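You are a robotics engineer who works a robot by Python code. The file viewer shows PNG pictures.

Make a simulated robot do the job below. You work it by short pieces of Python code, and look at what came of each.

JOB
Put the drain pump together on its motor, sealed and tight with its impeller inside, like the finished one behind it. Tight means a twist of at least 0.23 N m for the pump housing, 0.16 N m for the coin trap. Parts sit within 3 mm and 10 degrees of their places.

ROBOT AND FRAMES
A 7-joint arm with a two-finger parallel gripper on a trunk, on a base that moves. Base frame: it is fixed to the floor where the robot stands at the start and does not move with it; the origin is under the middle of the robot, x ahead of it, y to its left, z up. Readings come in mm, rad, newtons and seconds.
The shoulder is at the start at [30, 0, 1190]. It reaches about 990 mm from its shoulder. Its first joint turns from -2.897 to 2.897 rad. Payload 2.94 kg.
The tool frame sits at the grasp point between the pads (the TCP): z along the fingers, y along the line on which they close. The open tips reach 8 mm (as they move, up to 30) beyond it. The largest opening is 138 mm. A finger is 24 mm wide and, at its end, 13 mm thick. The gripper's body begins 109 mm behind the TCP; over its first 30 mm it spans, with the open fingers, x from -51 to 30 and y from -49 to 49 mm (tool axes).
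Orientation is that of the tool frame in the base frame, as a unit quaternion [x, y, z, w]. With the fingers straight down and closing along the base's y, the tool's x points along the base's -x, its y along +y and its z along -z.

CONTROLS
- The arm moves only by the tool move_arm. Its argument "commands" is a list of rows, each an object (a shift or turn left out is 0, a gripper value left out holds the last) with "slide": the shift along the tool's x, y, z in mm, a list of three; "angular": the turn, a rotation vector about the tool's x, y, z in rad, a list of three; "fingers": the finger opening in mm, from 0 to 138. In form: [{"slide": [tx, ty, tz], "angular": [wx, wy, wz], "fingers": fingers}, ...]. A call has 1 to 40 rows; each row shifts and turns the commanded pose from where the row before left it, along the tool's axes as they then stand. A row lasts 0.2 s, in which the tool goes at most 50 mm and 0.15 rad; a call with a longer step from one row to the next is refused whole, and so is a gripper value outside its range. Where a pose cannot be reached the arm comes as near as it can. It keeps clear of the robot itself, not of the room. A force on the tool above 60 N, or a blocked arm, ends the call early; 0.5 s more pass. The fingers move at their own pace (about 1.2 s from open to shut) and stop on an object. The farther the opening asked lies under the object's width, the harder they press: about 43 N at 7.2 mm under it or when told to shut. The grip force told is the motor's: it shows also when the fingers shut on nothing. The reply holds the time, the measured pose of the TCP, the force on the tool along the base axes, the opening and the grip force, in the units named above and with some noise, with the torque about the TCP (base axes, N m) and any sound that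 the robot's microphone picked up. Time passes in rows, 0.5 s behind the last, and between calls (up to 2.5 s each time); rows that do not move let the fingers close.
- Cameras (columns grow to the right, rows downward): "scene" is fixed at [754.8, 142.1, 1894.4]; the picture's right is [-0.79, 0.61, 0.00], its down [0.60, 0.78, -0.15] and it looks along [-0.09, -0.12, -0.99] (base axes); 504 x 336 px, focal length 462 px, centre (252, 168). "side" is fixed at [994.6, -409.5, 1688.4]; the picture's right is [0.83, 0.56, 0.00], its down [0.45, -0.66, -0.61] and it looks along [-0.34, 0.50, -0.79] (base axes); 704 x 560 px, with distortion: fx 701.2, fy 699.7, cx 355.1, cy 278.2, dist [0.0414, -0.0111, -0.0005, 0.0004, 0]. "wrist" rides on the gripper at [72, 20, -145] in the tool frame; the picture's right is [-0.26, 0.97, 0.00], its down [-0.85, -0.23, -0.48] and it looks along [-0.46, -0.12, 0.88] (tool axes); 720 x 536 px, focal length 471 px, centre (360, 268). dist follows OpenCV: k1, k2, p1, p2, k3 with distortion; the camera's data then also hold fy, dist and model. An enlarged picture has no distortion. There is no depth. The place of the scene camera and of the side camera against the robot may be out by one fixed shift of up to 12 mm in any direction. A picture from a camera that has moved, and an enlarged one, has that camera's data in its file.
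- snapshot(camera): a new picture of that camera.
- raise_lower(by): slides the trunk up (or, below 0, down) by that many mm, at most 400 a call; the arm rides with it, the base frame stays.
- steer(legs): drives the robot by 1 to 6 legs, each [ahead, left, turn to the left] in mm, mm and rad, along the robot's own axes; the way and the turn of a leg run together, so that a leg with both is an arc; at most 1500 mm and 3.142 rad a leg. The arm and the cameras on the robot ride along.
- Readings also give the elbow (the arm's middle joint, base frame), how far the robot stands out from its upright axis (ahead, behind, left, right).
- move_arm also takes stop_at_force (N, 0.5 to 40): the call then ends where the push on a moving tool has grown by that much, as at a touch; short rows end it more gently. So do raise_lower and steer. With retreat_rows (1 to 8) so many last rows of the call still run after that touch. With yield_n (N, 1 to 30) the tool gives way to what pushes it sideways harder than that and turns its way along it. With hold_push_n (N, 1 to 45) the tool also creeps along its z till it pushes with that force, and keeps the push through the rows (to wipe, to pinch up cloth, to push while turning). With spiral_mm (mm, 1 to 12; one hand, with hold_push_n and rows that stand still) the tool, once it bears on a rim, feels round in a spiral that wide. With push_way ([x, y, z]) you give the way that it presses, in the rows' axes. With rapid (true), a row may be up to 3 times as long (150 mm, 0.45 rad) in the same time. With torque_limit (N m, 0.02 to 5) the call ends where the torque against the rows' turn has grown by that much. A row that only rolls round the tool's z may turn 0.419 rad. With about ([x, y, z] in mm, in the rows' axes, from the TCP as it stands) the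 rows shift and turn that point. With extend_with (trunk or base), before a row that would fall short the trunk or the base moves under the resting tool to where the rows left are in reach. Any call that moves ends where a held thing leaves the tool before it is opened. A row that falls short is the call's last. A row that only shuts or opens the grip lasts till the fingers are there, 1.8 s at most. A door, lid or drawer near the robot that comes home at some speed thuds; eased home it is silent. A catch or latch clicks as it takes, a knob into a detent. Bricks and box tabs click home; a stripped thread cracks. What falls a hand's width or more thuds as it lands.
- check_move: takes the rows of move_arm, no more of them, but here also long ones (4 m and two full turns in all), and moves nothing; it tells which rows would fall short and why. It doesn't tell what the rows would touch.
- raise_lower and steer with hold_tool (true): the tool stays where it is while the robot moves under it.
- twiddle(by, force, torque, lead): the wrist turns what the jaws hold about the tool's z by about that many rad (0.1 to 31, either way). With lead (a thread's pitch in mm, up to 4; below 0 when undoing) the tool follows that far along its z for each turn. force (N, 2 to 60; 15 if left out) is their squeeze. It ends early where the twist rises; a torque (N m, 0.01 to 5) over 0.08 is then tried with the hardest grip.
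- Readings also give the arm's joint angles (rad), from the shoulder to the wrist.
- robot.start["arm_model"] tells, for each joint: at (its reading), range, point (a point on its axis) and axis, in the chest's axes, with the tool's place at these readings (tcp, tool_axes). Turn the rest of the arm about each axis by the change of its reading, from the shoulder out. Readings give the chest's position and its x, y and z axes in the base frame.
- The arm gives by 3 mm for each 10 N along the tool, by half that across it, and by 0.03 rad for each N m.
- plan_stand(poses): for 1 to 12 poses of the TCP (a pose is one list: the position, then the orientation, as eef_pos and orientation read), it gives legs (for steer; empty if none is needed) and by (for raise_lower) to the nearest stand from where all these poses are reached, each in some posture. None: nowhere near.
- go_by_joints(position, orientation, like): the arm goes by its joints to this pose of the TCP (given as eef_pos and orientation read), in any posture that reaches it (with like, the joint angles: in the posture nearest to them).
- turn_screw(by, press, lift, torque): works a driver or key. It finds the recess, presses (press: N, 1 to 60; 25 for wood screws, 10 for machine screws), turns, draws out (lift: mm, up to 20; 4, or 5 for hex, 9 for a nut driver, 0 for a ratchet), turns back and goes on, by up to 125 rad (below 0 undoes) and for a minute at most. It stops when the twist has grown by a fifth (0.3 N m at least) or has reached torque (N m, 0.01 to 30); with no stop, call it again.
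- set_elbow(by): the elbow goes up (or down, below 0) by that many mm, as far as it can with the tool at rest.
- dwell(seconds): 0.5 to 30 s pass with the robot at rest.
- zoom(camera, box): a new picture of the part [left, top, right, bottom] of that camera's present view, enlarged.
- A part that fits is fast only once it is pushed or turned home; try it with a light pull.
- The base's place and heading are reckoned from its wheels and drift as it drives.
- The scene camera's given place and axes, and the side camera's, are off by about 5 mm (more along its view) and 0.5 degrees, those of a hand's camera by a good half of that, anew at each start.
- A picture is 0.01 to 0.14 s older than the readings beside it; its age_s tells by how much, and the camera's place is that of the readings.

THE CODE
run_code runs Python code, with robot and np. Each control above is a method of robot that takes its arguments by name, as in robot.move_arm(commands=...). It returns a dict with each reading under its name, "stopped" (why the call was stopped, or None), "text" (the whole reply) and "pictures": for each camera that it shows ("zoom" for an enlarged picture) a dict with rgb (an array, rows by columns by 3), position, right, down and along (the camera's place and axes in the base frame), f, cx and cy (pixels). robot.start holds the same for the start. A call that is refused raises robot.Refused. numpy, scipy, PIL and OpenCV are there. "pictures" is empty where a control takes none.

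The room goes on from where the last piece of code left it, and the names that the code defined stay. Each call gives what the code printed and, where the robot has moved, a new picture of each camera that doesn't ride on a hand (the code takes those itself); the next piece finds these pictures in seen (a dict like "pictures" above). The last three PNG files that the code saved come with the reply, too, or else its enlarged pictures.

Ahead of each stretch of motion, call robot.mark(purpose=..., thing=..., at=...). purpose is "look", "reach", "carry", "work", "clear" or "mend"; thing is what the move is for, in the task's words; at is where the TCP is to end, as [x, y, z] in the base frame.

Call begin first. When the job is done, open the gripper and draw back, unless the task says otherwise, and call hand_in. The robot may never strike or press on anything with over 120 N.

Request:
begin()

```text
The code runs in /workdir/runs/start0.
time: 0.0
eef_pos: [407.6, 24.7, 1179.3]
orientation: [0.0, 1.0, 0.001, 0.0]
force: [0.5, -0.4, -0.6]
ft_torque: [0.0, 0.01, -0.01]
gripper_width: 137.9
grasp_force: 0.1
joint angles: [0.284, 0.023, 0.356, 1.932, -0.009, 1.189, 0.075]
elbow: [73.0, -1.4, 1549.5]
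trunk travel left (down, up): [-411.0, 43.0]
robot x, y, heading: [1.0, 0.3, -0.005]
stands out: [459.0, 283.0, 283.0, 283.0]
chest position: [-0.4, -0.0, 1190.4]
chest axes: [[1.0, 0.0, 0.0], [0.0, 1.0, 0.0], [0.0, 0.0, 1.0]]
at 0 s; pictures: scene, side
```

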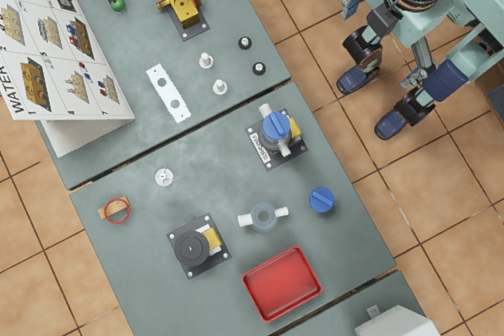

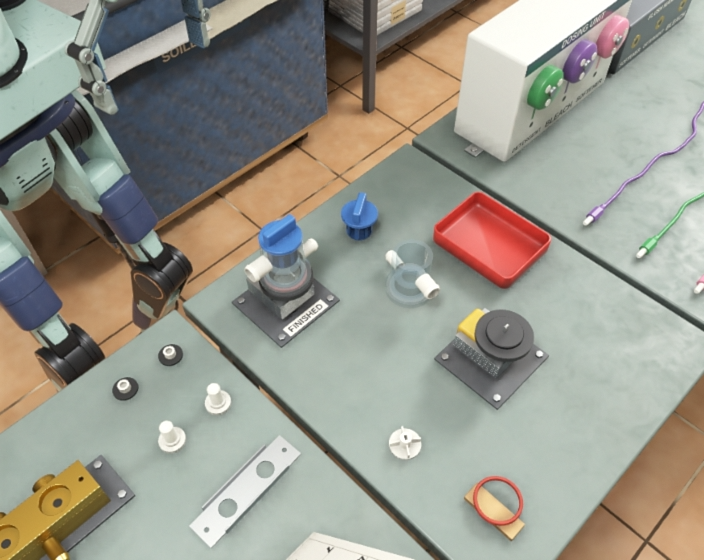

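```python
print(robot.start.keys())
for k,v in robot.start.items():
    if k not in('pictures','text'): print(k,v)
for c,p in robot.start['pictures'].items():
    print(c,{k:v for k,v in p.items() if k!='rgb'})
r1=robot.zoom(camera='side',box=[220,200,360,350])
r2=robot.zoom(camera='side',box=[425,290,560,410])
r3=robot.zoom(camera='side',box=[325,180,455,315])
print(r1['text'])
```

```text
dict_keys(['stopped', 'text', 'time', 'eef_pos', 'orientation', 'force', 'ft_torque', 'gripper_width', 'grasp_force', 'joint angles', 'elbow', 'trunk travel left (down, up)', 'robot x, y, heading', 'stands out', 'chest position', 'chest axes', 'pictures', 'arm_model'])
stopped None
time 0.0
eef_pos [407.6, 24.7, 1179.3]
orientation [0.0, 1.0, 0.001, 0.0]
force [0.5, -0.4, -0.6]
ft_torque [0.0, 0.01, -0.01]
gripper_width 137.9
grasp_force 0.1
joint angles [0.284, 0.023, 0.356, 1.932, -0.009, 1.189, 0.075]
elbow [73.0, -1.4, 1549.5]
trunk travel left (down, up) [-411.0, 43.0]
robot x, y, heading [1.0, 0.3, -0.005]
stands out [459.0, 283.0, 283.0, 283.0]
chest position [-0.4, -0.0, 1190.4]
chest axes [[1.0, 0.0, 0.0], [0.0, 1.0, 0.0], [0.0, 0.0, 1.0]]
arm_model {'at': [0.28397, 0.02217, 0.35622, 1.93208, -0.00838, 1.18857, 0.0754], 'range': [[-2.86234, 2.86234], [-1.46608, 2.05949], [-2.56563, 2.56563], [0.03491, 2.56563], [-2.86234, 2.86234], [-2.00713, 2.00713], [-3.00197, 3.00197]], 'point': [[30.0, 0.0, -140.0], [30.0, 0.0, 0.0], [32.3, -0.7, 108.0], [71.8, 0.2, 359.2], [188.1, 8.7, 349.2], [408.4, 25.3, 260.4], [408.4, 25.3, 190.4]], 'axis': [[0.0, 0.0, -1.0], [0.2802, 0.9599, 0.0], [0.0213, -0.0062, 0.9998], [-0.0721, 0.9974, 0.0077], [0.9252, 0.0698, -0.3729], [-0.0752, 0.9972, -0.0001], [0.0, -0.0001, -1.0]], 'slides': [False, False, False, False, False, False, False], 'tcp': [408.4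, 25.3, -11.6], 'tool_axes': [[-1.0, 0.0, 0.0], [0.0, 1.0, -0.0001], [0.0, -0.0001, -1.0]]}
scene {'position': array([ 754.8,  142.1, 1894.4]), 'right': array([-0.7926,  0.6098,  0.    ]), 'down': array([ 0.603 ,  0.7838, -0.1486]), 'along': array([-0.0906, -0.1178, -0.9889]), 'f': 461.6, 'cx': 252.0, 'cy': 168.0, 'age_s': 0.089}
wrist {'position': array([ 336.9,   44.6, 1324.4]), 'right': array([2.616e-01, 9.652e-01, 7.000e-04]), 'down': array([ 0.8484, -0.2303,  0.4765]), 'along': array([ 0.46  , -0.1242, -0.8792]), 'f': 471.2, 'cx': 360.0, 'cy': 268.0, 'age_s': 0.089}
side {'position': array([ 994.6, -409.5, 1688.4]), 'right': array([0.8254, 0.5646, 0.    ]), 'down': array([ 0.4486, -0.6558, -0.6072]), 'along': array([-0.3428,  0.5012, -0.7945]), 'f': 701.2, 'cx': 355.1, 'cy': 278.2, 'fy': 699.7, 'dist': array([ 0.0414, -0.0111, -0.0005,  0.0004,  0.    ]), 'model': 'radial', 'age_s': 0.072}
3.75 times; it has an f, cx and cy of its own
at 0 s; pictures: 002_zoom.png, 003_zoom.png, 004_zoom.png
```

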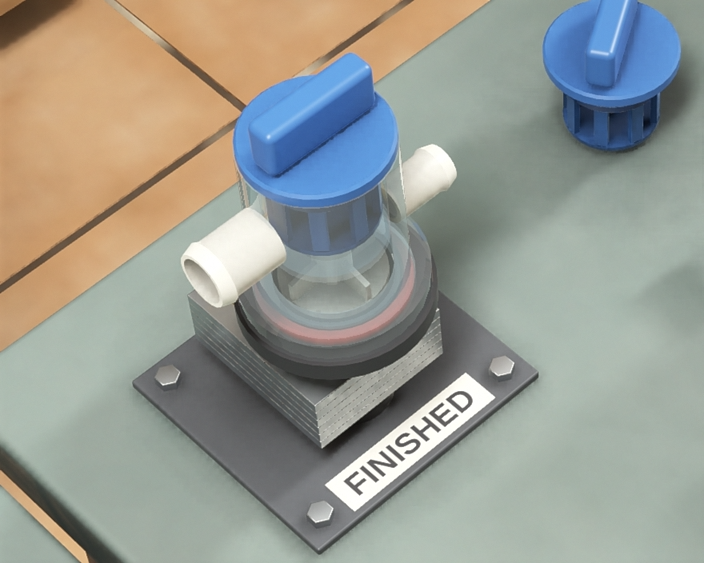

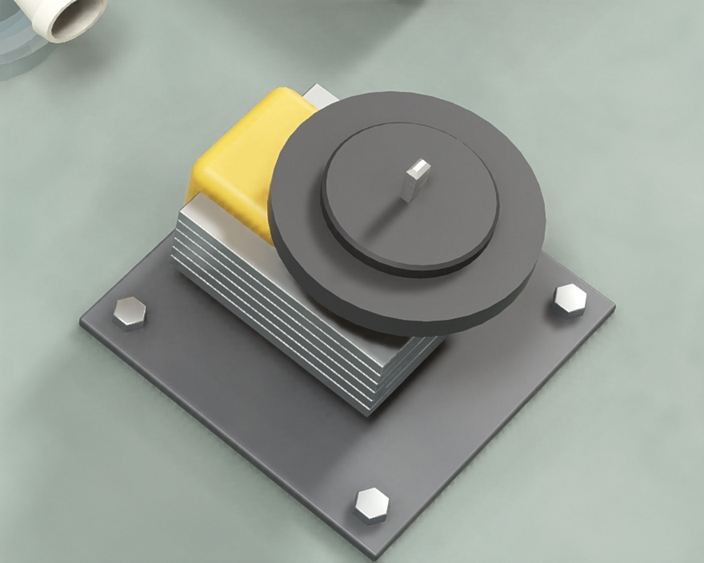

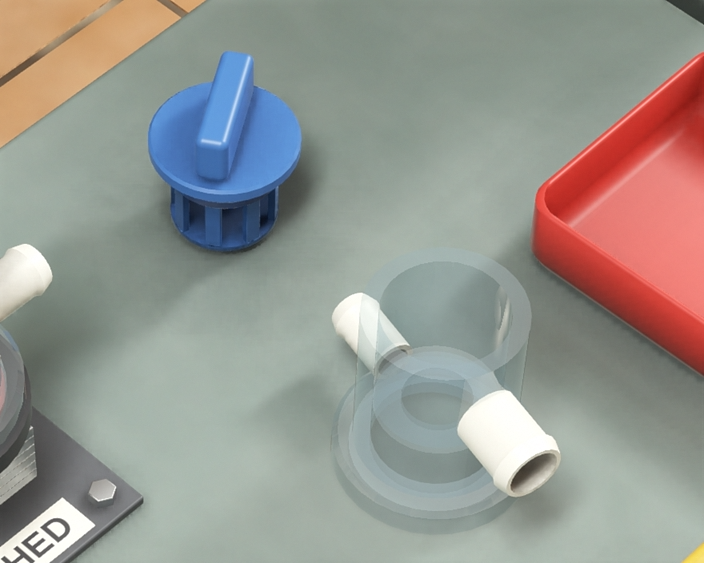

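```python
Z={}
Z['fin_side']=r1['pictures']['zoom'];Z['mot_side']=r2['pictures']['zoom'];Z['hou_side']=r3['pictures']['zoom']
def zm(name,cam,c,w):
    asp={'side':560/704,'scene':336/504,'wrist':536/720}[cam]
    r=robot.zoom(camera=cam,box=[c[0]-w/2,c[1]-w*asp/2,c[0]+w/2,c[1]+w*asp/2])
    Z[name]=r['pictures']['zoom']; print(name,r['text'].split('\n')[0],Z[name]['rgb'].shape,{k:v for k,v in Z[name].items() if k in('f','cx','cy')})
    return Z[name]
zm('imp_side','side',(405,443),70)
zm('ring_side','side',(496,505),100)
zm('shaft_side','side',(505,333),80)
```

```text
imp_side 10.08 times; it has an f, cx and cy of its own (563, 704, 3) {'f': 7064.7, 'cx': -149.5, 'cy': -1378.4}
ring_side 7.08 times; it has an f, cx and cy of its own (563, 704, 3) {'f': 4964.1, 'cx': -639.5, 'cy': -1318.5}
shaft_side 8.85 times; it has an f, cx and cy of its own (563, 704, 3) {'f': 6203.9, 'cx': -970.7, 'cy': -203.5}
at 0 s; pictures: 005_zoom.png, 006_zoom.png, 007_zoom.png
```

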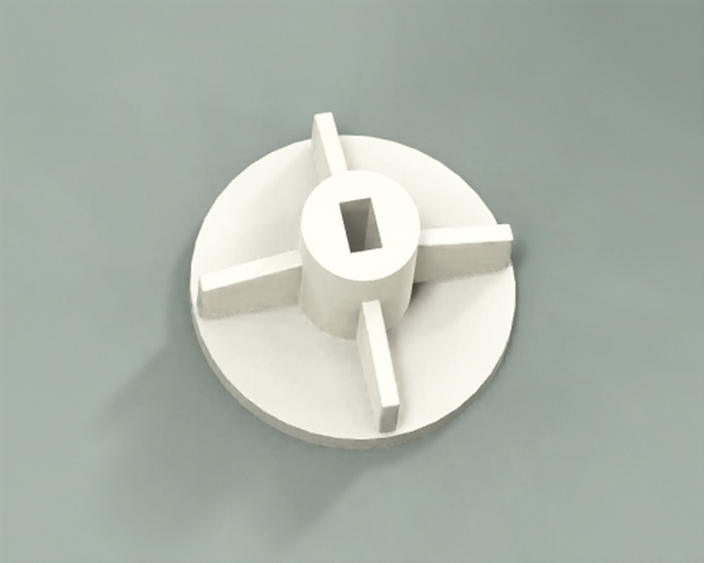

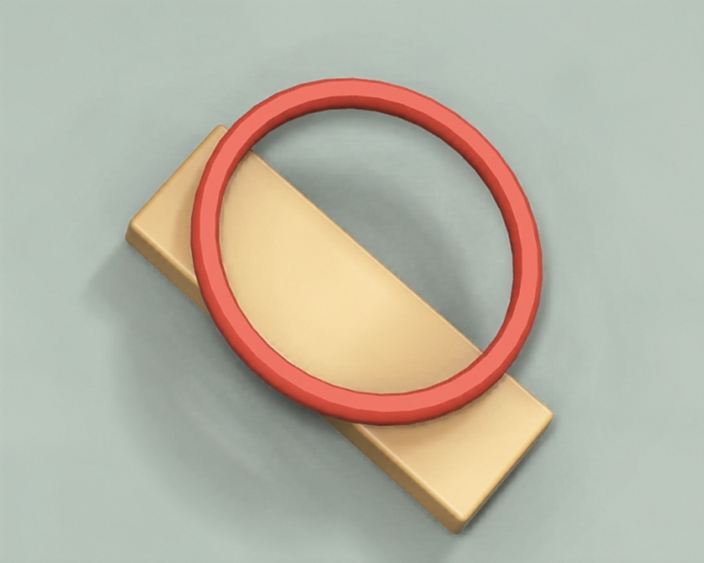

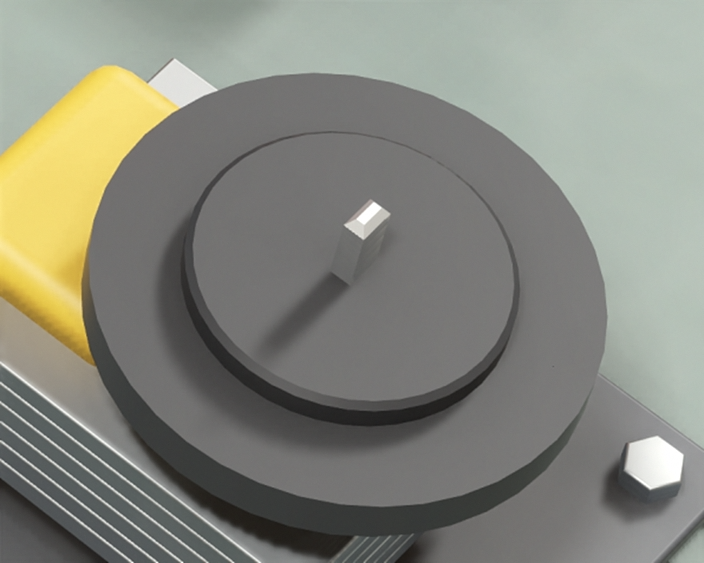

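```python
zm('imp_scene','scene',(164,177),60)
zm('ring_scene','scene',(116,210),70)
zm('mot_scene','scene',(198,246),110)
```

```text
imp_scene 8.40 times; it has an f, cx and cy of its own (336, 504, 3) {'f': 3877.2, 'cx': 991.2, 'cy': 92.4}
ring_scene 7.20 times; it has an f, cx and cy of its own (336, 504, 3) {'f': 3323.3, 'cx': 1231.2, 'cy': -134.4}
mot_scene 4.58 times; it has an f, cx and cy of its own (336, 504, 3) {'f': 2112.9, 'cx': 499.2, 'cy': -189.1}
at 0 s; pictures: 008_zoom.png, 009_zoom.png, 010_zoom.png
```

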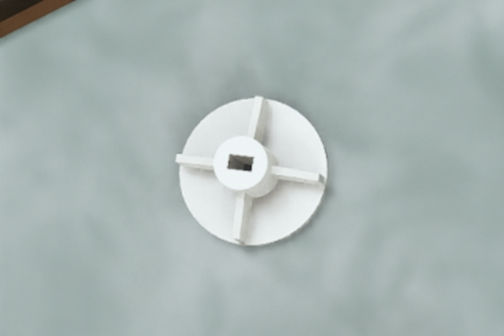

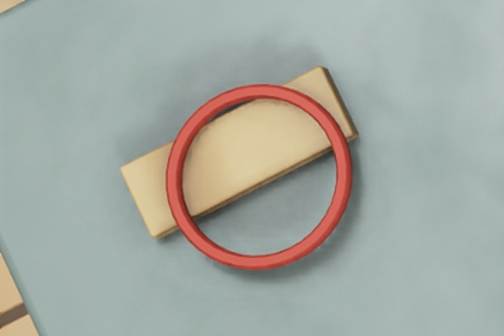

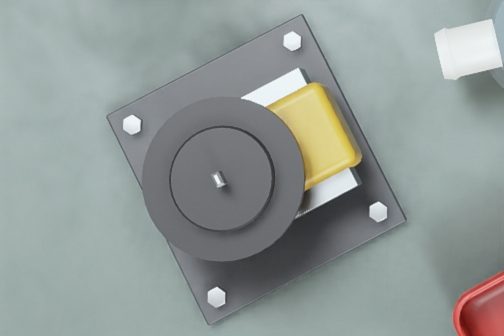

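```python
zm('hou_scene','scene',(263,216),80)
zm('trap_scene','scene',(321,200),60)
zm('fin_scene','scene',(277,136),110)
```

```text
hou_scene 6.29 times; it has an f, cx and cy of its own (336, 504, 3) {'f': 2904.3, 'cx': 182.8, 'cy': -134.0}
trap_scene 8.40 times; it has an f, cx and cy of its own (336, 504, 3) {'f': 3877.2, 'cx': -327.6, 'cy': -100.8}
fin_scene 4.58 times; it has an f, cx and cy of its own (336, 504, 3) {'f': 2112.9, 'cx': 137.6, 'cy': 314.5}
at 0 s; pictures: 011_zoom.png, 012_zoom.png, 013_zoom.png
```

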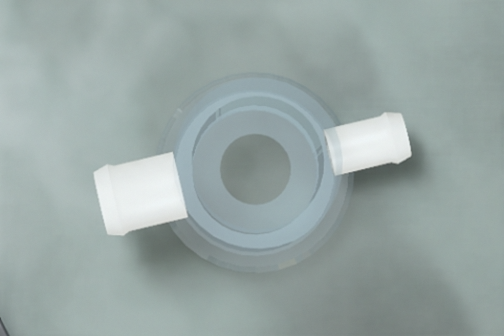

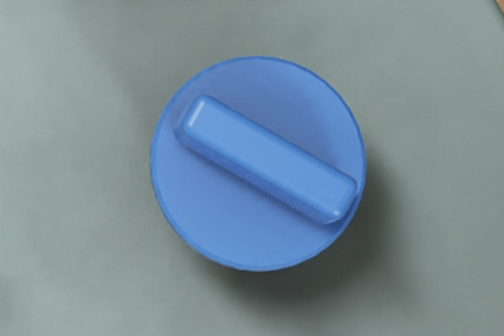

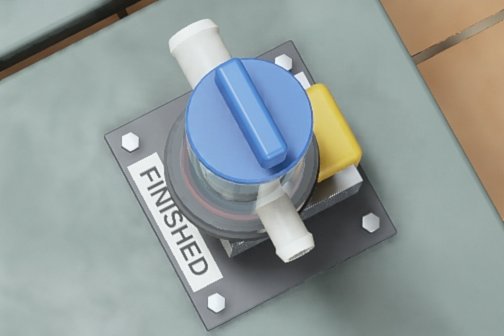

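```python
import cv2
from PIL import Image
from scipy.spatial.transform import Rotation as Rot
from scipy.optimize import least_squares
np.set_printoptions(precision=2,suppress=True)
def ray(p,uv):
    d=np.array(p['along'])+np.array(p['right'])*(uv[0]-p['cx'])/p['f']+np.array(p['down'])*(uv[1]-p['cy'])/p.get('fy',p['f'])
    return np.array(p['position'],float),d/np.linalg.norm(d)
def proj(p,X):
    X=np.asarray(X,float)-p['position']
    z=X@p['along']
    return np.stack([p['cx']+p['f']*(X@p['right'])/z,p['cy']+p.get('fy',p['f'])*(X@p['down'])/z],-1)
def onz(p,uv,z):
    o,d=ray(p,uv); return o+d*(z-o[2])/d[2]
def tri(*obs):
    A=np.zeros((3,3));b=np.zeros(3);rs=[]
    for p,uv in obs:
        if isinstance(p,str):p=Z[p]
        o,d=ray(p,uv);M=np.eye(3)-np.outer(d,d);A+=M;b+=M@o;rs.append((o,M))
    X=np.linalg.solve(A,b)
    return X,np.array([np.linalg.norm(M@(X-o)) for o,M in rs])
print('shaft top',tri(('shaft_side',(368,213)),('mot_scene',(217,179))))
print('imp hub top',tri(('imp_side',(360.5,225.5)),('imp_scene',(240,162.5))))
for n,a,b in [('m corner L',(79,321),(302,14)),('m corner bottom',(375,557),(107,117)),('m corner R',(616,307),(209,324)),('bolt L',(129,310),(292,41)),('bolt bot',(372,503),(131.5,125)),('bolt R',(571,297),(216.5,297.5))]:
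    print(n,tri(('mot_side',a),('mot_scene',b)))
for n,a,b in [('f corner L',(133,383),(291,40)),('f corner bottom',(319,550),(105,135)),('f corner R',(538,375),(208,330)),('bolt bot',(320,512),(130,141)),('bolt R',(502,366),(216.5,302))]:
    print(n,tri(('fin_side',a),('fin_scene',b)))
print('fin grip top',tri(('fin_side',(310,98)),('fin_scene',(250,111))))
print('fin cap top',tri(('fin_side',(316,135)),('fin_scene',(249,120))))
print('trap grip top',tri(('hou_side',(225,100)),('trap_scene',(268,158))))
print('trap cap top',tri(('hou_side',(225,139)),('trap_scene',(259,163))))
print('hou top',tri(('hou_side',(446,312)),('hou_scene',(256,172))))
print('ring c',tri(('ring_side',(367,251)),('ring_scene',(260,177))))
for n,a,b in [('blk',(221,125),(358,136)),('blk',(130,223),(323,66)),('blk',(461,521),(121,168)),('blk',(552,414),(155,237))]:
    print(n,tri(('ring_side',a),('ring_scene',b)))
w=robot.snapshot(camera='wrist')['pictures']['wrist']
Image.fromarray(w['rgb']).save('w0.png')
```

```text
shaft top (array([871.66,  87.33, 967.35]), array([7.36, 7.36]))
imp hub top (array([834.89, -78.42, 897.44]), array([6.32, 6.32]))
m corner L (array([802.88,  44.48, 882.62]), array([6.9, 6.9]))
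m corner bottom (array([905.92,  26.68, 880.75]), array([7.16, 7.16]))
m corner R (array([925.34, 133.7 , 882.8 ]), array([8.34, 8.34]))
bolt L (array([814.04,  52.32, 888.3 ]), array([6.88, 6.88]))
bolt bot (array([898.24,  37.48, 886.54]), array([7.29, 7.29]))
bolt R (array([914.19, 126.12, 888.1 ]), array([7.96, 7.96]))
f corner L (array([523.96, -37.67, 885.91]), array([5.19, 5.19]))
f corner bottom (array([625.78, -55.73, 884.34]), array([5.6, 5.6]))
f corner R (array([645.71,  51.26, 884.64]), array([6.29, 6.29]))
bolt bot (array([618.51, -45.01, 889.26]), array([5.49, 5.49]))
bolt R (array([634.78,  43.6 , 890.67]), array([6.26, 6.26]))
fin grip top (array([ 593.62,    5.01, 1050.61]), array([4.46, 4.46]))
fin cap top (array([ 593.31,    5.06, 1032.28]), array([5.08, 5.08]))
trap grip top (array([597.39, 171.47, 947.12]), array([6.32, 6.32]))
trap cap top (array([596.81, 171.8 , 926.66]), array([6.72, 6.72]))
hou top (array([715.82, 125.71, 957.91]), array([5.31, 5.31]))
ring c (array([960.53, -79.68, 884.9 ]), array([7.2, 7.2]))
blk (array([930.38, -72.52, 880.62]), array([7.11, 7.11]))
blk (array([926.14, -96.22, 881.83]), array([6.98, 6.98]))
blk (array([ 993.1 , -108.67,  881.22]), array([7.04, 7.04]))
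blk (array([997.22, -85.18, 881.09]), array([7.38, 7.38]))
at 0 s; pictures: w0.png
```

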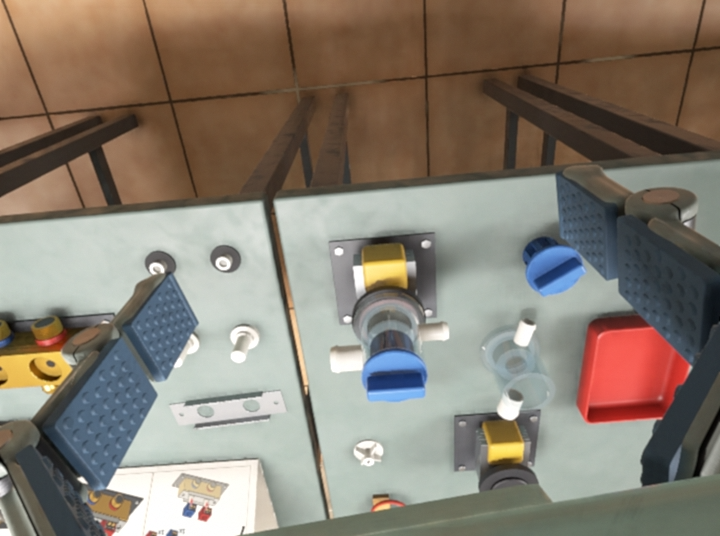

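```python
zm('fin_w0','wrist',(390,315),240)
zm('mot_w0','wrist',(505,420),200)
zm('imp_w0','wrist',(378,473),120)
print(Z['imp_w0']['position'],Z['imp_w0']['along'])
```

```text
fin_w0 3.00 times; it has an f, cx and cy of its own (536, 720, 3) {'f': 1413.5, 'cx': 270.0, 'cy': 127.0}
mot_w0 3.60 times; it has an f, cx and cy of its own (536, 720, 3) {'f': 1696.1, 'cx': -162.0, 'cy': -279.2}
imp_w0 5.99 times; it has an f, cx and cy of its own (536, 720, 3) {'f': 2824.8, 'cx': 252.1, 'cy': -961.1}
[ 336.9   44.6 1324.4] [ 0.46 -0.12 -0.88]
at 0 s; pictures: 015_zoom.png, 016_zoom.png, 017_zoom.png
```

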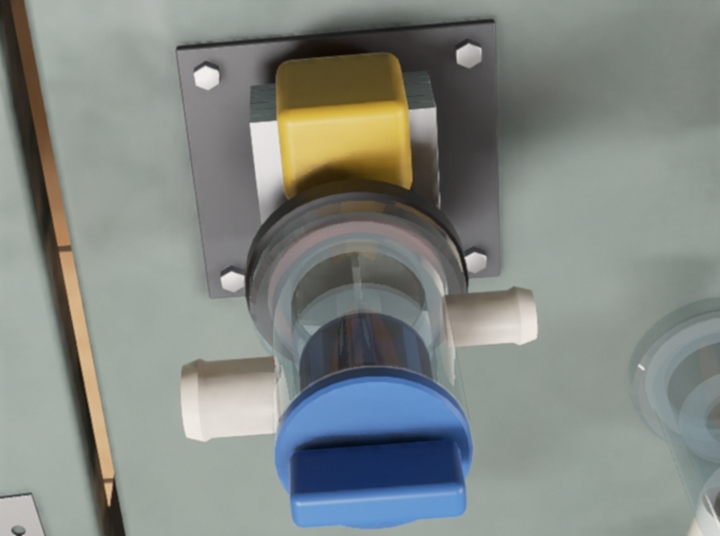

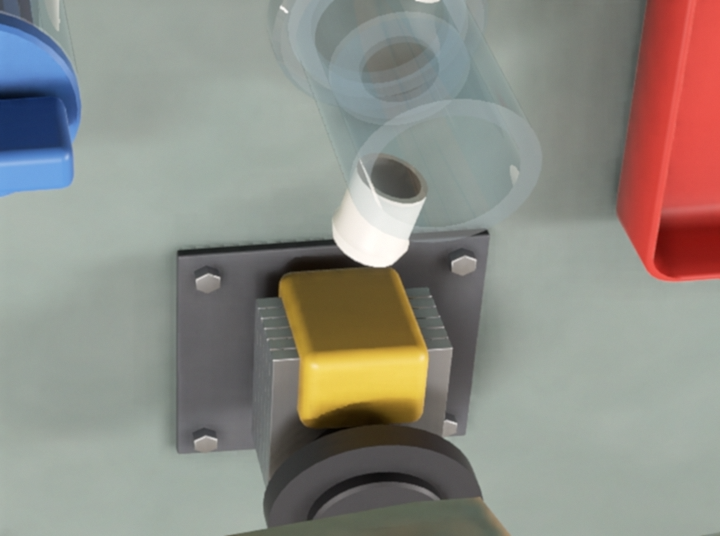

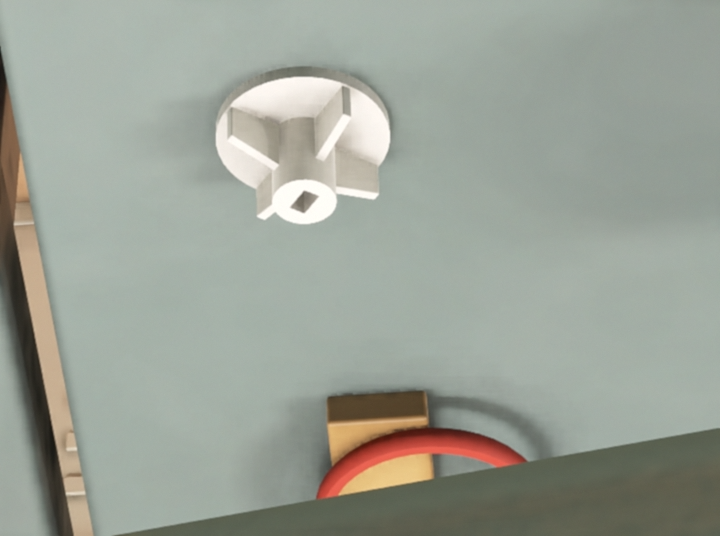

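```python
PTS={
'shaft':[('shaft_side',(368,213)),('mot_scene',(217,179))],
'hub':[('imp_side',(360.5,225.5)),('imp_scene',(240,162.5)),('imp_w0',(304.5,201.5))],
'mcL':[('mot_side',(79,321)),('mot_scene',(302,14)),('mot_w0',(177,255))],
'mcB':[('mot_side',(375,557)),('mot_scene',(107,117)),('mot_w0',(177,453))],
'mcR':[('mot_side',(616,307)),('mot_scene',(209,324)),('mot_w0',(466,435))],
'mcT':[('mot_scene',(406,221)),('mot_w0',(490,234))],
'mbL':[('mot_side',(129,310)),('mot_scene',(292,41)),('mot_w0',(208,282.5))],
'mbB':[('mot_side',(372,503)),('mot_scene',(131.5,125)),('mot_w0',(205,443))],
'mbR':[('mot_side',(571,297)),('mot_scene',(216.5,297.5))],
'mbT':[('mot_scene',(378,212)),('mot_w0',(464,265.5))],
'fcL':[('fin_side',(133,383)),('fin_scene',(291,40)),('fin_w0',(177,49))],
'fcB':[('fin_side',(319,550)),('fin_scene',(105,135)),('fin_w0',(209,298))],
'fcR':[('fin_side',(538,375)),('fin_scene',(208,330)),('fin_w0',(500,274))],
'fcT':[('fin_scene',(397,232)),('fin_w0',(495,22))],
'fbB':[('fin_side',(320,512)),('fin_scene',(130,141)),('fin_w0',(232,281))],
'fbR':[('fin_side',(502,366)),('fin_scene',(216.5,302))],
'fbL':[('fin_side',(167,375)),('fin_scene',(283,62)),('fin_w0',(206.5,77))],
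'fbT':[('fin_scene',(371,222)),('fin_w0',(469,56))],
'houtop':[('hou_side',(446,312)),('hou_scene',(256,172)),('mot_w0',(447,167))],
'blk1':[('ring_side',(221,125)),('ring_scene',(356,136)),('imp_w0',(429,415))],
'blk2':[('ring_side',(130,223)),('ring_scene',(321,66)),('imp_w0',(328,421))],
'blk3':[('ring_side',(461,521)),('ring_scene',(121,168))],
'blk4':[('ring_side',(552,414)),('ring_scene',(155,237))],
}
def camof(n): return 'side' if n.endswith('side') else 'scene' if n.endswith('scene') else 'w'
def adj(p,x):
    q=dict(p);R=Rot.from_rotvec(x[3:6]).as_matrix()
    q['position']=np.array(p['position'])+x[:3]
    for k in('right','down','along'):q[k]=R@np.array(p[k])
    return q
def corr(x):
    return {'side':np.r_[x[0:3]+x[18:21],x[3:6]],'scene':np.r_[x[6:9]+x[18:21],x[9:12]],'w':x[12:18]}
def res(x):
    C=corr(x);out=[]
    for n,obs in PTS.items():
        ob=[(adj(Z[a],C[camof(a)]),uv) for a,uv in obs]
        X,_=tri(*ob)
        for p,uv in ob:
            out+=list((proj(p,X)-uv)/p['f']*np.linalg.norm(X-p['position'])/0.4)
    sig=np.r_[[4,4,6],[.006]*3,[4,4,7],[.006]*3,[2.5]*3,[.004]*3,[6]*3]
    return np.r_[out,x/sig]
s=least_squares(res,np.zeros(21),x_scale=np.r_[[4]*3,[.006]*3,[4]*3,[.006]*3,[2.5]*3,[.004]*3,[6]*3])
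C=corr(s.x);print({k:(v[:3],np.degrees(v[3:])) for k,v in C.items()},s.cost)
def A(n): return adj(Z[n],C[camof(n)])
P={}
for n,obs in PTS.items():
    P[n],e=tri(*[(A(a),uv) for a,uv in obs]);print(n,P[n],e)
qd=[0,1,0,0]
print(robot.plan_stand(poses=[[960,-80,880]+qd,[872,87,950]+qd,[872,87,1100]+qd,[835,-78,890]+qd,[716,125,930]+qd,[597,171,935]+qd]))
sp=robot.start['pictures']['scene']
for uv in [(291,80),(397,268),(70,193),(133,335)]:
    print(onz(adj(sp,C['scene']),uv,875))
```

```text
{'side': (array([-0.42,  2.98, -5.78]), array([-0.29,  0.07,  0.31])), 'scene': (array([-2.19,  0.38,  4.95]), array([-0.01, -0.69, -0.03])), 'w': (array([ 0.19, -0.24,  0.14]), array([ 0.06,  0.26, -0.18]))} 22.849419943959127
shaft [875.06  84.64 965.42] [0.41 0.41]
hub [839.17 -81.51 898.92] [0.08 0.19 0.14]
mcL [806.82  41.27 881.31] [0.15 0.15 0.24]
mcB [909.8   23.34 881.46] [0.15 0.42 0.42]
mcR [929.01 131.22 881.36] [0.25 0.32 0.22]
mcT [826.3  149.71 881.15] [0.03 0.03]
mbL [817.83  49.4  886.34] [0.17 0.19 0.15]
mbB [902.03  34.53 885.68] [0.36 0.29 0.33]
mbR [917.84 123.53 886.44] [0.02 0.02]
mbT [833.9  138.31 885.93] [0. 0.]
fcL [527.77 -41.05 882.3 ] [0.04 0.03 0.03]
fcB [630.16 -59.39 882.93] [0.3  0.36 0.48]
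fcR [649.47  48.29 881.39] [0.29 0.35 0.37]
fcT [546.63  66.59 882.77] [0.03 0.03]
fbB [622.57 -48.39 886.84] [0.16 0.03 0.14]
fbR [638.32  40.53 886.88] [0.32 0.32]
fbL [538.7  -33.55 887.21] [0.14 0.28 0.19]
fbT [554.5   55.35 887.51] [0.02 0.02]
houtop [718.49 123.43 952.24] [0.94 1.15 0.46]
blk1 [934.59 -75.83 885.2 ] [0.29 0.23 0.25]
blk2 [930.35 -99.44 885.64] [0.19 0.16 0.15]
blk3 [ 996.71 -111.46  886.05] [0.15 0.15]
blk4 [1000.81  -88.05  885.35] [0.02 0.02]
{'stopped': None, 'text': 'legs: None\nby: None', 'legs': None, 'by': None, 'pictures': {}}
[475.1  -86.82 875.  ]
[555.88 386.16 875.  ]
[1027.15 -183.3   875.  ]
[1092.24  150.61  875.  ]
at 0 s; pictures: scene, side
```

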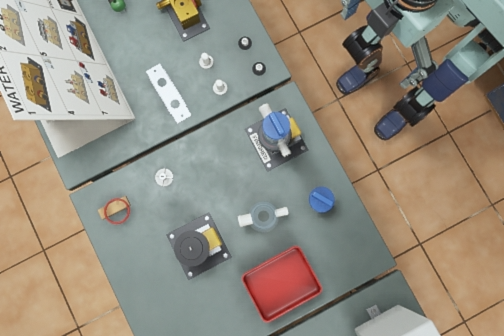

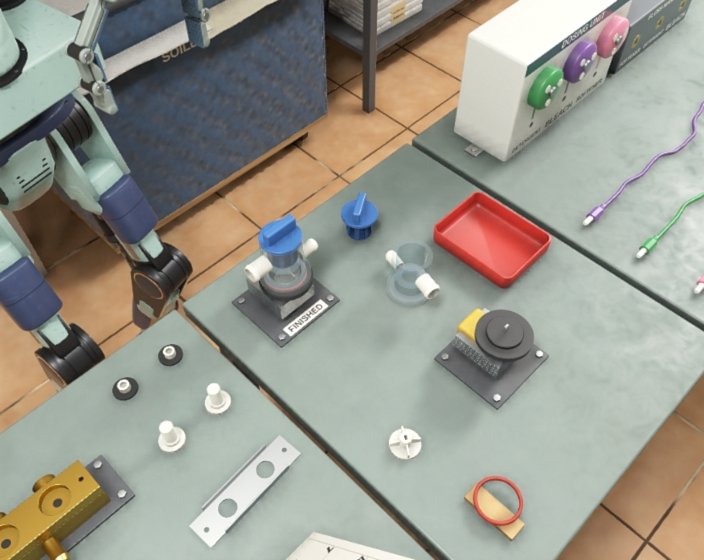

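```python
AM=robot.start['arm_model']
def fk(q):
    T=np.eye(4);pts=[]
    for i in range(7):
        a=np.array(AM['axis'][i]);a=a/np.linalg.norm(a);p=np.array(AM['point'][i])
        pts.append(T[:3,:3]@p+T[:3,3])
        R=Rot.from_rotvec(a*(q[i]-AM['at'][i])).as_matrix()
        Ti=np.eye(4);Ti[:3,:3]=R;Ti[:3,3]=p-R@p;T=T@Ti
    return T[:3,:3]@AM['tcp']+T[:3,3],T[:3,:3]@np.array(AM['tool_axes']).T,np.array(pts)
print(fk(np.zeros(7)))
def Rdown(yaw): return Rot.from_euler('z',yaw)*Rot.from_quat([0,1,0,0])
for n,p in [('ring',[964,-83,885]),('motor',[875,85,950]),('motorhi',[875,85,1100]),('imp',[839,-81,890]),('hou',[718,123,930]),('trap',[600,169,935])]:
    for yaw in (0,1.57,3.14):
        print(n,yaw,robot.plan_stand(poses=[p+list(Rdown(yaw).as_quat())])['text'].replace('\n',' '))
```

```text
(array([ 30.12,   0.01, 982.03]), array([[ 1.,  0.,  0.],
       [-0.,  1.,  0.],
       [-0., -0.,  1.]]), array([[  30.  ,    0.  , -140.  ],
       [  30.  ,    0.  ,   -0.  ],
       [  30.01,   -0.03,  108.03],
       [  64.24,   -0.03,  360.  ],
       [  30.04,   -0.01,  471.93],
       [  30.08,   -0.02,  710.03],
       [  30.09,   -0.01,  780.03]]))
ring 0 legs: [[1200.0, -525.0, 0.0]] by: 0.0
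ring 1.57 legs: [[1200.0, -525.0, 0.0]] by: 0.0
ring 3.14 legs: [[1200.0, -525.0, 0.0]] by: 0.0
motor 0 legs: [[225.0, 150.0, 0.0]] by: 0.0
motor 1.57 legs: [[225.0, 150.0, 0.0]] by: 0.0
motor 3.14 legs: [[225.0, 150.0, 0.0]] by: 0.0
motorhi 0 legs: [[225.0, 150.0, 0.0]] by: 0.0
motorhi 1.57 legs: [[225.0, 150.0, 0.0]] by: 0.0
motorhi 3.14 legs: [[225.0, 150.0, 0.0]] by: 0.0
imp 0 legs: [[225.0, 150.0, 0.0]] by: 0.0
imp 1.57 legs: [[225.0, 150.0, 0.0]] by: 0.0
imp 3.14 legs: [[225.0, 150.0, 0.0]] by: 0.0
hou 0 legs: [[150.0, 0.0, 0.0]] by: 0.0
hou 1.57 legs: [[150.0, 0.0, 0.0]] by: 0.0
hou 3.14 legs: [[150.0, 0.0, 0.0]] by: 0.0
trap 0 legs: [[75.0, 0.0, 0.0]] by: 0.0
trap 1.57 legs: [[75.0, 0.0, 0.0]] by: 0.0
trap 3.14 legs: [[75.0, 0.0, 0.0]] by: 0.0
at 0 s; pictures: scene, side
```

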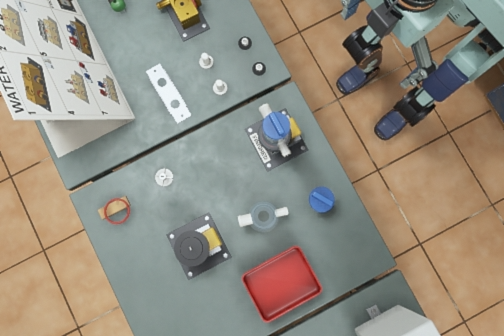

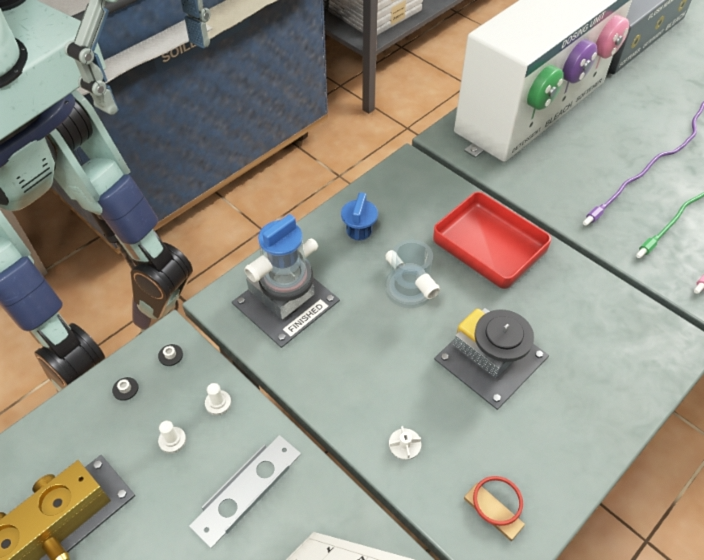

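```python
from scipy.ndimage import map_coordinates,gaussian_filter
def circ(c,r,n=90,a0=0,a1=2*np.pi,R=None):
    t=np.linspace(a0,a1,n,endpoint=False);v=np.stack([r*np.cos(t),r*np.sin(t),0*t],1)
    if R is not None:v=v@R.T
    return np.array(c)+v
def fitc(p,pts,z):
    X=np.array([onz(p,uv,z) for uv in pts])[:,:2]
    s=least_squares(lambda x:np.linalg.norm(X-x[:2],axis=1)-x[2],np.r_[X.mean(0),20])
    return s.x,np.abs(s.fun).max()
def fitz(p,pts,xy,z0):
    f=lambda x:[np.linalg.norm(onz(p,uv,x[0])[:2]-xy)-x[1] for uv in pts]
    s=least_squares(f,[z0,20]);return s.x,np.abs(s.fun).max()
S=A('shaft_side');xy=P['shaft'][:2]
print('spigot top',fitz(S,[(192,258),(332,132),(514,285),(372,401),(250,360),(460,372),(230,172)],xy,950))
print('spigot foot',fitz(S,[(181,270),(370,425),(250,385),(470,388),(200,332)],xy,945))
print('flange top',fitz(S,[(89,262),(325,73),(607,320),(372,507),(190,445),(545,440),(150,132),(520,150)],xy,945))
print('spigot top scene',fitc(A('mot_scene'),[(171,178),(221,128),(272,179),(221,230)],952))
print('flange scene',fitc(A('mot_scene'),[(142,178),(223,97),(305,179),(223,261)],946))
sh=np.array([onz(S,uv,963.5) for uv in [(343.5,225),(371.5,199.5),(390,213.5),(362,239)]]);print('shaft',sh,np.linalg.norm(sh[1]-sh[0]),np.linalg.norm(sh[2]-sh[1]))
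d=sh[1]-sh[0]+sh[2]-sh[3];print('shaft long axis',np.degrees(np.arctan2(d[1],d[0])))
d=P['mcR']-P['mcB']+P['mcT']-P['mcL'];print('plate axis',np.degrees(np.arctan2(d[1],d[0])))
d=P['mcB']-P['mcL']+P['mcR']-P['mcT'];print('plate axis',np.degrees(np.arctan2(d[1],d[0])))
S=A('imp_side');xy=P['hub'][:2];zt=P['hub'][2]
print('hub',fitz(S,[(301,222),(358,170),(420,228),(363,281)],xy,zt))
print('disc top',fitz(S,[(191,275),(350,135),(516,295),(360,439),(235,385),(480,388)],xy,880))
print('disc bottom',fitz(S,[(360,448),(235,395),(280,430),(440,428),(200,340)],xy,878))
sl=np.array([onz(S,uv,zt) for uv in [(339,202),(371,198),(382.5,248.5),(350,253)]]);print('slot',np.linalg.norm(sl[1]-sl[0]),np.linalg.norm(sl[2]-sl[1]))
v=[tri((S,a),(A('imp_scene'),b))[0] for a,b in [((322.5,114),(320,177.5)),((390.5,404.5),(176,158.5)),((511.5,232),(238,240)),((201,283),(258.5,96))]]
print('vanes',np.array(v));d=v[1]-v[0];print('slot axis',np.degrees(np.arctan2(d[1],d[0])));d=v[2]-v[3];print(np.degrees(np.arctan2(d[1],d[0])))
S=A('ring_side')
print('ring out',fitc(S,[(191,238),(347,78),(543,262),(385,425),(250,366),(490,135)],888),'in',fitc(S,[(219,238),(350,108),(512,262),(382,393)],888))
S=A('ring_scene')
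print('ring out',fitc(S,[(166,178),(260,84),(353,176),(260,270)],888),'in',fitc(S,[(182,178),(260,99),(337,176),(260,255)],888))
print('ring c',tri((A('ring_side'),(367,251)),(A('ring_scene'),(259.5,177))))
S=A('hou_side');xy=P['houtop'][:2]
print('hou top out',fitz(S,[(360,308),(440,249),(533,315),(455,376)],xy,950))
print('hou top w',fitz(A('mot_w0'),[(351,172),(460,99),(543,158),(435,235)],xy,950))
print('trap grip',tri((A('hou_side'),(225,99)),(A('trap_scene'),(268,158))))
print('trap cap',tri((A('hou_side'),(225,138)),(A('trap_scene'),(259,162))))
print('fin grip',tri((A('fin_side'),(310,98)),(A('fin_scene'),(250,111))))
print('fin cap',tri((A('fin_side'),(316,135)),(A('fin_scene'),(249,120))))
zm('hou_w0','wrist',(517,368),140)
zm('trap_w0','wrist',(553,266),120)
zm('hou2_side','side',(412,275),100)
```

```text
spigot top (array([952.29,  22.11]), np.float64(0.6539323548294469))
spigot foot (array([947.33,  22.73]), np.float64(0.39590485680112764))
flange top (array([947.33,  35.85]), np.float64(0.6881812355867751))
spigot top scene (array([874.81,  84.81,  22.31]), np.float64(0.06746746824175887))
flange scene (array([874.81,  84.89,  36.17]), np.float64(0.17484464741997385))
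shaft [[873.25  82.45 963.5 ]
 [874.49  88.41 963.5 ]
 [877.67  87.79 963.5 ]
 [876.42  81.83 963.5 ]] 6.095385890275139 3.236227501240293
shaft long axis 78.22508866574779
plate axis 79.85835463683048
plate axis -10.03887006880124
hub (array([899.  ,   7.06]), np.float64(0.07444684312050409))
disc top (array([882.07,  19.56]), np.float64(0.18707106569591403))
disc bottom (array([878.5 ,  19.24]), np.float64(0.20283921920241))
slot 3.8633832738988576 6.516550377713633
vanes [[825.69 -67.76 889.11]
 [852.53 -94.89 889.94]
 [852.54 -67.68 888.72]
 [825.68 -94.91 890.17]]
slot axis -45.306952389796585
45.39399643397919
ring out (array([964.16, -81.72,  28.54]), np.float64(0.5301222606402085)) in (array([963.92, -82.12,  23.47]), np.float64(0.09156824336070812))
ring out (array([964.41, -82.96,  28.37]), np.float64(0.14444702983674773)) in (array([964.43, -82.94,  23.65]), np.float64(0.020683101371471224))
ring c (array([964.37, -82.7 , 888.7 ]), array([0.05, 0.05]))
hou top out (array([953.48,  27.04]), np.float64(1.3786821792076296))
hou top w (array([952.19,  26.81]), np.float64(1.2283569925428424))
trap grip (array([599.47, 169.52, 940.7 ]), array([0.25, 0.25]))
trap cap (array([598.99, 169.65, 920.45]), array([0.61, 0.61]))
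fin grip (array([ 596.26,    2.04, 1046.17]), array([0.22, 0.22]))
fin cap (array([ 596.06,    2.06, 1027.9 ]), array([0.69, 0.69]))
hou_w0 5.14 times; it has an f, cx and cy of its own (536, 720, 3) {'f': 2423.1, 'cx': -447.4, 'cy': -246.3}
trap_w0 5.99 times; it has an f, cx and cy of its own (536, 720, 3) {'f': 2824.8, 'cx': -797.1, 'cy': 280.0}
hou2_side 7.05 times; it has an f, cx and cy of its own (563, 704, 3) {'f': 4940.2, 'cx': -48.7, 'cy': 304.1}
at 0 s; pictures: 039_zoom.png, 040_zoom.png, 041_zoom.png
```

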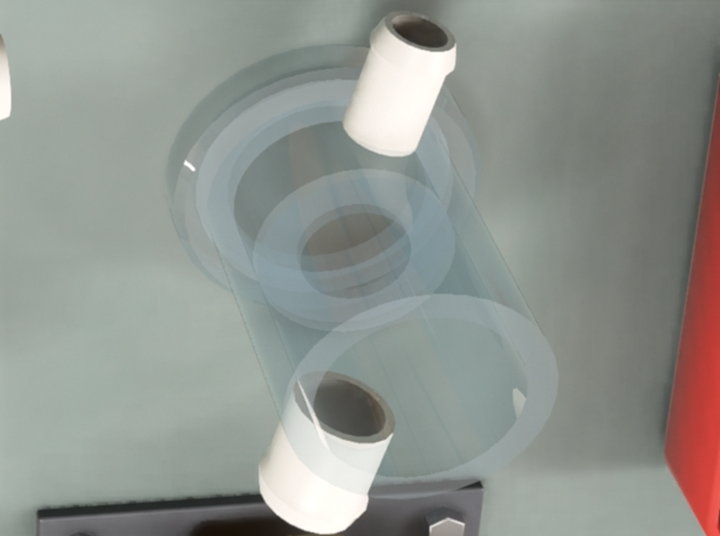

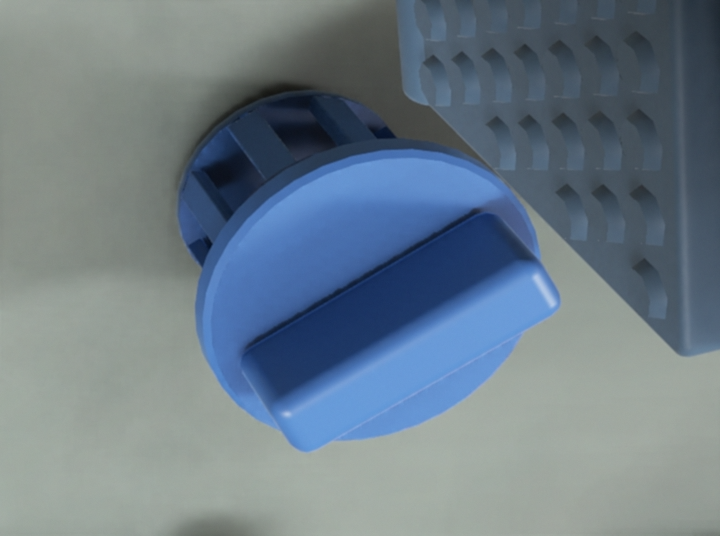

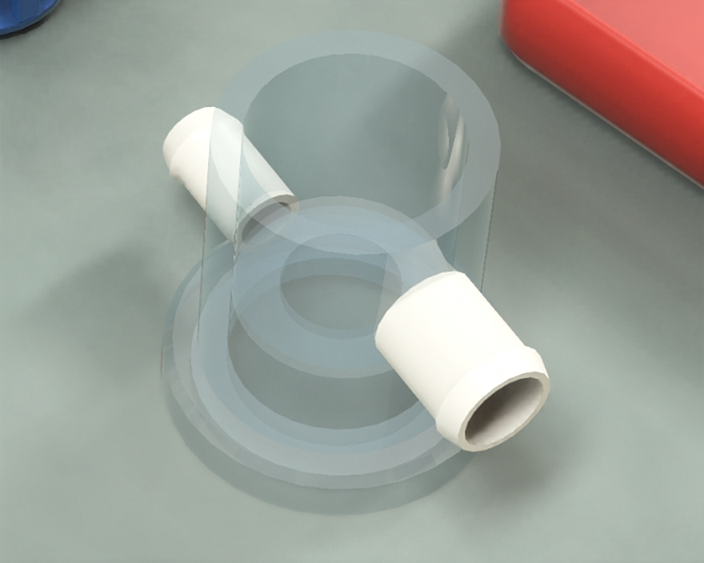

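```python
zm('fR_w0','wrist',(595,222),180)
zm('fL_w0','wrist',(160,325),180)
zm('grip_side','side',(140,70),175)
S=A('hou2_side');W=A('hou_w0');Sc=A('hou_scene')
def fit3(obs,x0):
    f=lambda x:[np.linalg.norm(onz(p,uv,x[2])[:2]-x[:2])-x[3] for p,pts in obs for uv in pts]
    s=least_squares(f,x0);return s.x,np.abs(s.fun).max()
print('hou top out',fit3([(S,[(208,143),(352,30),(500,143),(355,254)]),(W,[(286,400),(440,295),(558,375),(410,487)])],[718,123,952,26]))
print('hou top in',fit3([(S,[(241,143),(352,54),(467,143),(355,228)]),(W,[(437,317),(528,378),(410,467)])],[718,123,952,21]))
print('partition',fit3([(S,[(279,285),(340,234),(402,280),(342,331)]),(W,[(300,255),(358,204),(412,247),(352,299)]),(Sc,[(220,169),(255,134),(291,169),(255,205)])],[718,123,910,12]))
print('flange top',fitz(S,[(173,345),(335,489),(230,450),(430,460)],np.array([718.5,123.4]),885))
print('flange bot',fitz(S,[(161,360),(335,515),(220,472),(440,485)],np.array([718.5,123.4]),878))
a=tri((S,(506,411)),(Sc,(101,204)));b=tri((W,(420,31)),(Sc,(406,134)));print(a,b);d=a[0]-b[0];print('port heading',np.degrees(np.arctan2(d[1],d[0])))
a=tri((A('fin_side'),(202,281)),(A('fin_scene'),(189,29)),(A('fin_w0'),(183,400)));b=tri((A('fin_scene'),(299,254)),(A('fin_w0'),(536,316)));print(a,b);d=a[0]-b[0];print('fin port heading',np.degrees(np.arctan2(d[1],d[0])))
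T=A('trap_scene');a=onz(T,(195,113),940);b=onz(T,(343,203),940);d=a-b;print('trap bar',(a+b)/2,np.degrees(np.arctan2(d[1],d[0])))
print('cap',fit3([(A('hou_side'),[(148,137),(225,83),(302,137),(225,194)]),(T,[(155,162),(260,59),(365,162),(260,267)]),(A('trap_w0'),[(207,315),(385,151),(355,440),(470,402)])],[599,169,921,27]))
w0=adj(w,C['w'])
for uv in [(280,197),(550,175),(700,162),(10,222)]:
    X=onz(w0,uv,878);print(X,X[:2]@[0.9848,-0.1736])
for uv in [(280,191),(550,168),(700,154),(10,215)]:
    X=onz(w0,uv,878);print(X,X[:2]@[0.9848,-0.1736])
```

```text
fR_w0 4.00 times; it has an f, cx and cy of its own (536, 720, 3) {'f': 1884.6, 'cx': -580.0, 'cy': 452.0}
fL_w0 4.00 times; it has an f, cx and cy of its own (536, 720, 3) {'f': 1884.6, 'cx': 1160.0, 'cy': 40.0}
grip_side 4.06 times; it has an f, cx and cy of its own (563, 704, 3) {'f': 2846.8, 'cx': 1218.2, 'cy': 1121.7}
hou top out (array([717.62, 122.65, 953.07,  27.03]), np.float64(1.3128086681989792))
hou top in (array([717.63, 122.79, 953.09,  20.98]), np.float64(0.9115949218751886))
partition (array([717.71, 122.23, 909.15,  12.28]), np.float64(1.1771150776439416))
flange top (array([885.8 ,  33.04]), np.float64(1.3804998148146126))
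flange bot (array([879.88,  35.35]), np.float64(0.858493184383704))
(array([766.45, 100.31, 929.11]), array([0.44, 0.44])) (array([669.17, 143.74, 900.44]), array([0.01, 0.01]))
port heading -24.057979325627095
(array([586.4 , -50.52, 998.39]), array([0.9 , 1.04, 0.32])) (array([605.07,  54.83, 970.56]), array([0.6, 0.6]))
fin port heading -100.04864860203513
trap bar [598.95 169.54 940.  ] -69.32772051376548
cap (array([599.41, 169.65, 921.37,  26.7 ]), np.float64(1.1138781560751205))
[469.58 -74.33 878.  ] 475.34511557045636
[517.95 186.54 878.  ] 477.693967503148
[543.11 326.46 878.  ] 478.17693520237634
[ 421.82 -349.36  878.  ] 476.05656314787996
[463.71 -72.2  878.  ] 469.1932034342793
[510.91 187.11 878.  ] 470.6660931397974
[534.97 325.97 878.  ] 470.2529377813048
[ 415.15 -344.75  878.  ] 468.69188805645024
at 0 s; pictures: 042_zoom.png, 043_zoom.png, 044_zoom.png
```

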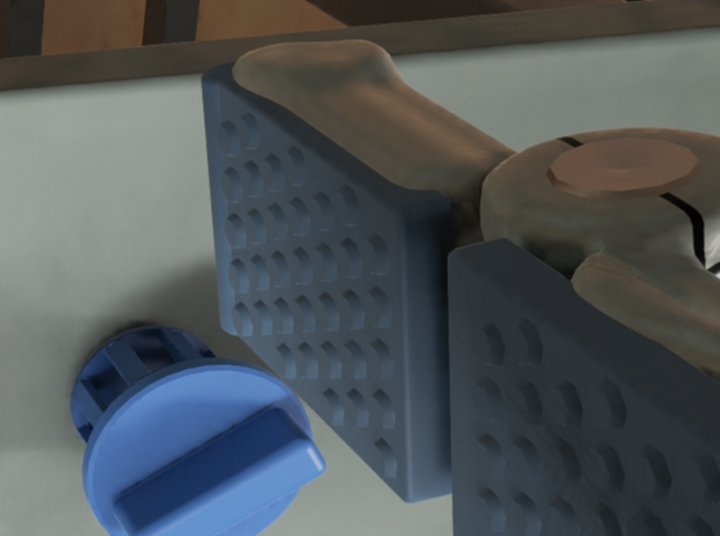

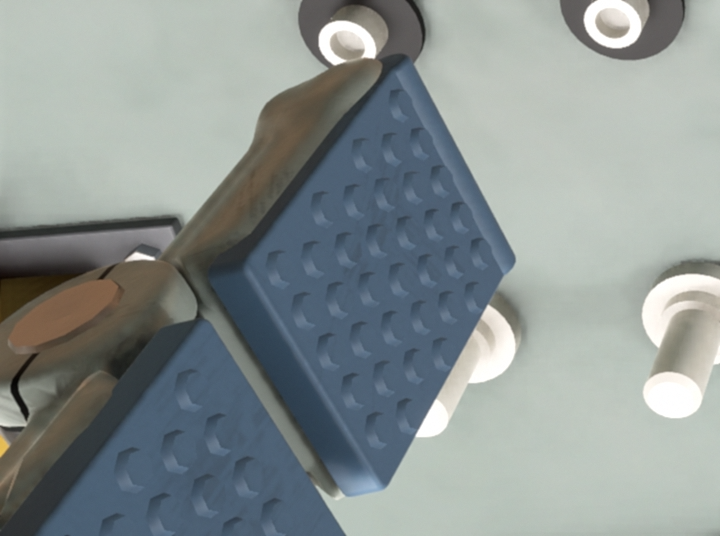

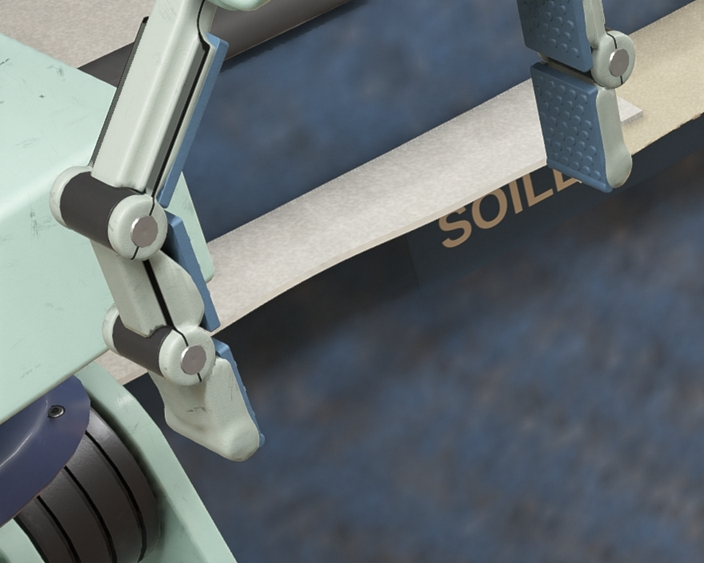

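```python
def pose(r): return np.array(r['eef_pos'],float),Rot.from_quat(r['orientation'])
def intool(p,uv,pos,R,axis,val):
    o,d=ray(p,uv);o=R.inv().apply(o-pos);d=R.inv().apply(d);return o+d*(val-o[axis])/d[axis]
p0,R0=pose(robot.start)
for uv in [(203,75),(220,328),(403,205),(408,500)]:print('R',intool(Z['fR_w0'],uv,p0,R0,1,69))
for uv in [(410,58),(515,263),(246,268),(385,487)]:print('L',intool(Z['fL_w0'],uv,p0,R0,1,-69))
G=A('grip_side')
for uv in [(547,166),(609,192),(531,63),(594,87)]:print('side R',intool(G,uv,p0,R0,1,69))
for uv in [(266,443),(228,342)]:print('side L',intool(G,uv,p0,R0,1,-69))
print('cam in tool',R0.inv().apply(w['position']-p0),[R0.inv().apply(w[k]).round(4).tolist() for k in('right','down','along')])
r=robot.snapshot(camera='wrist');print(r.keys(),r['text'])
for lean in (8,12,16,20):
    Rr=Rdown(np.radians(-10))*Rot.from_euler('y',-np.radians(lean))
    print(lean,Rr.apply([0,0,1]),robot.plan_stand(poses=[list(np.array([964.4,-82.7,886])-Rr.apply([0,0,24]))+list(Rr.as_quat())])['text'].replace('\n',' '))
zm('robot_scene','scene',(400,80),208)
zm('sign_scene','scene',(90,100),180)
```

```text
R [10.02 69.    3.21]
R [-13.45  69.     3.7 ]
R [ 12.58  69.   -32.23]
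R [-10.01  69.   -31.91]
L [  7.32 -69.     7.1 ]
L [-16.17 -69.     6.61]
L [  8.2  -69.   -27.35]
L [-14.84 -69.   -26.82]
side R [ 8.51 69.    6.59]
side R [-16.7   69.     5.81]
side R [  5.52  69.   -29.07]
side R [-19.4   69.   -30.31]
side L [-14.34 -69.     7.54]
side L [-12.78 -69.   -25.67]
cam in tool [  70.7    20.19 -145.06] [[-0.2616, 0.9652, 0.0012], [-0.8484, -0.2293, -0.477], [-0.46, -0.126, 0.8789]]
dict_keys(['stopped', 'text', 'taken', 'pictures']) taken
8 [ 0.14 -0.02 -0.99] legs: [[1200.0, -525.0, 0.0]] by: 0.0
12 [ 0.2  -0.04 -0.98] legs: [[1200.0, -525.0, 0.0]] by: 0.0
16 [ 0.27 -0.05 -0.96] legs: [[225.0, 150.0, 0.0]] by: 0.0
20 [ 0.34 -0.06 -0.94] legs: [[225.0, 150.0, 0.0]] by: 0.0
robot_scene 2.42 times; it has an f, cx and cy of its own (336, 504, 3) {'f': 1118.4, 'cx': -106.6, 'cy': 381.2}
sign_scene 2.80 times; it has an f, cx and cy of its own (336, 504, 3) {'f': 1292.4, 'cx': 705.6, 'cy': 358.4}
at 0 s; pictures: scene, side, 050_zoom.png, 051_zoom.png
```

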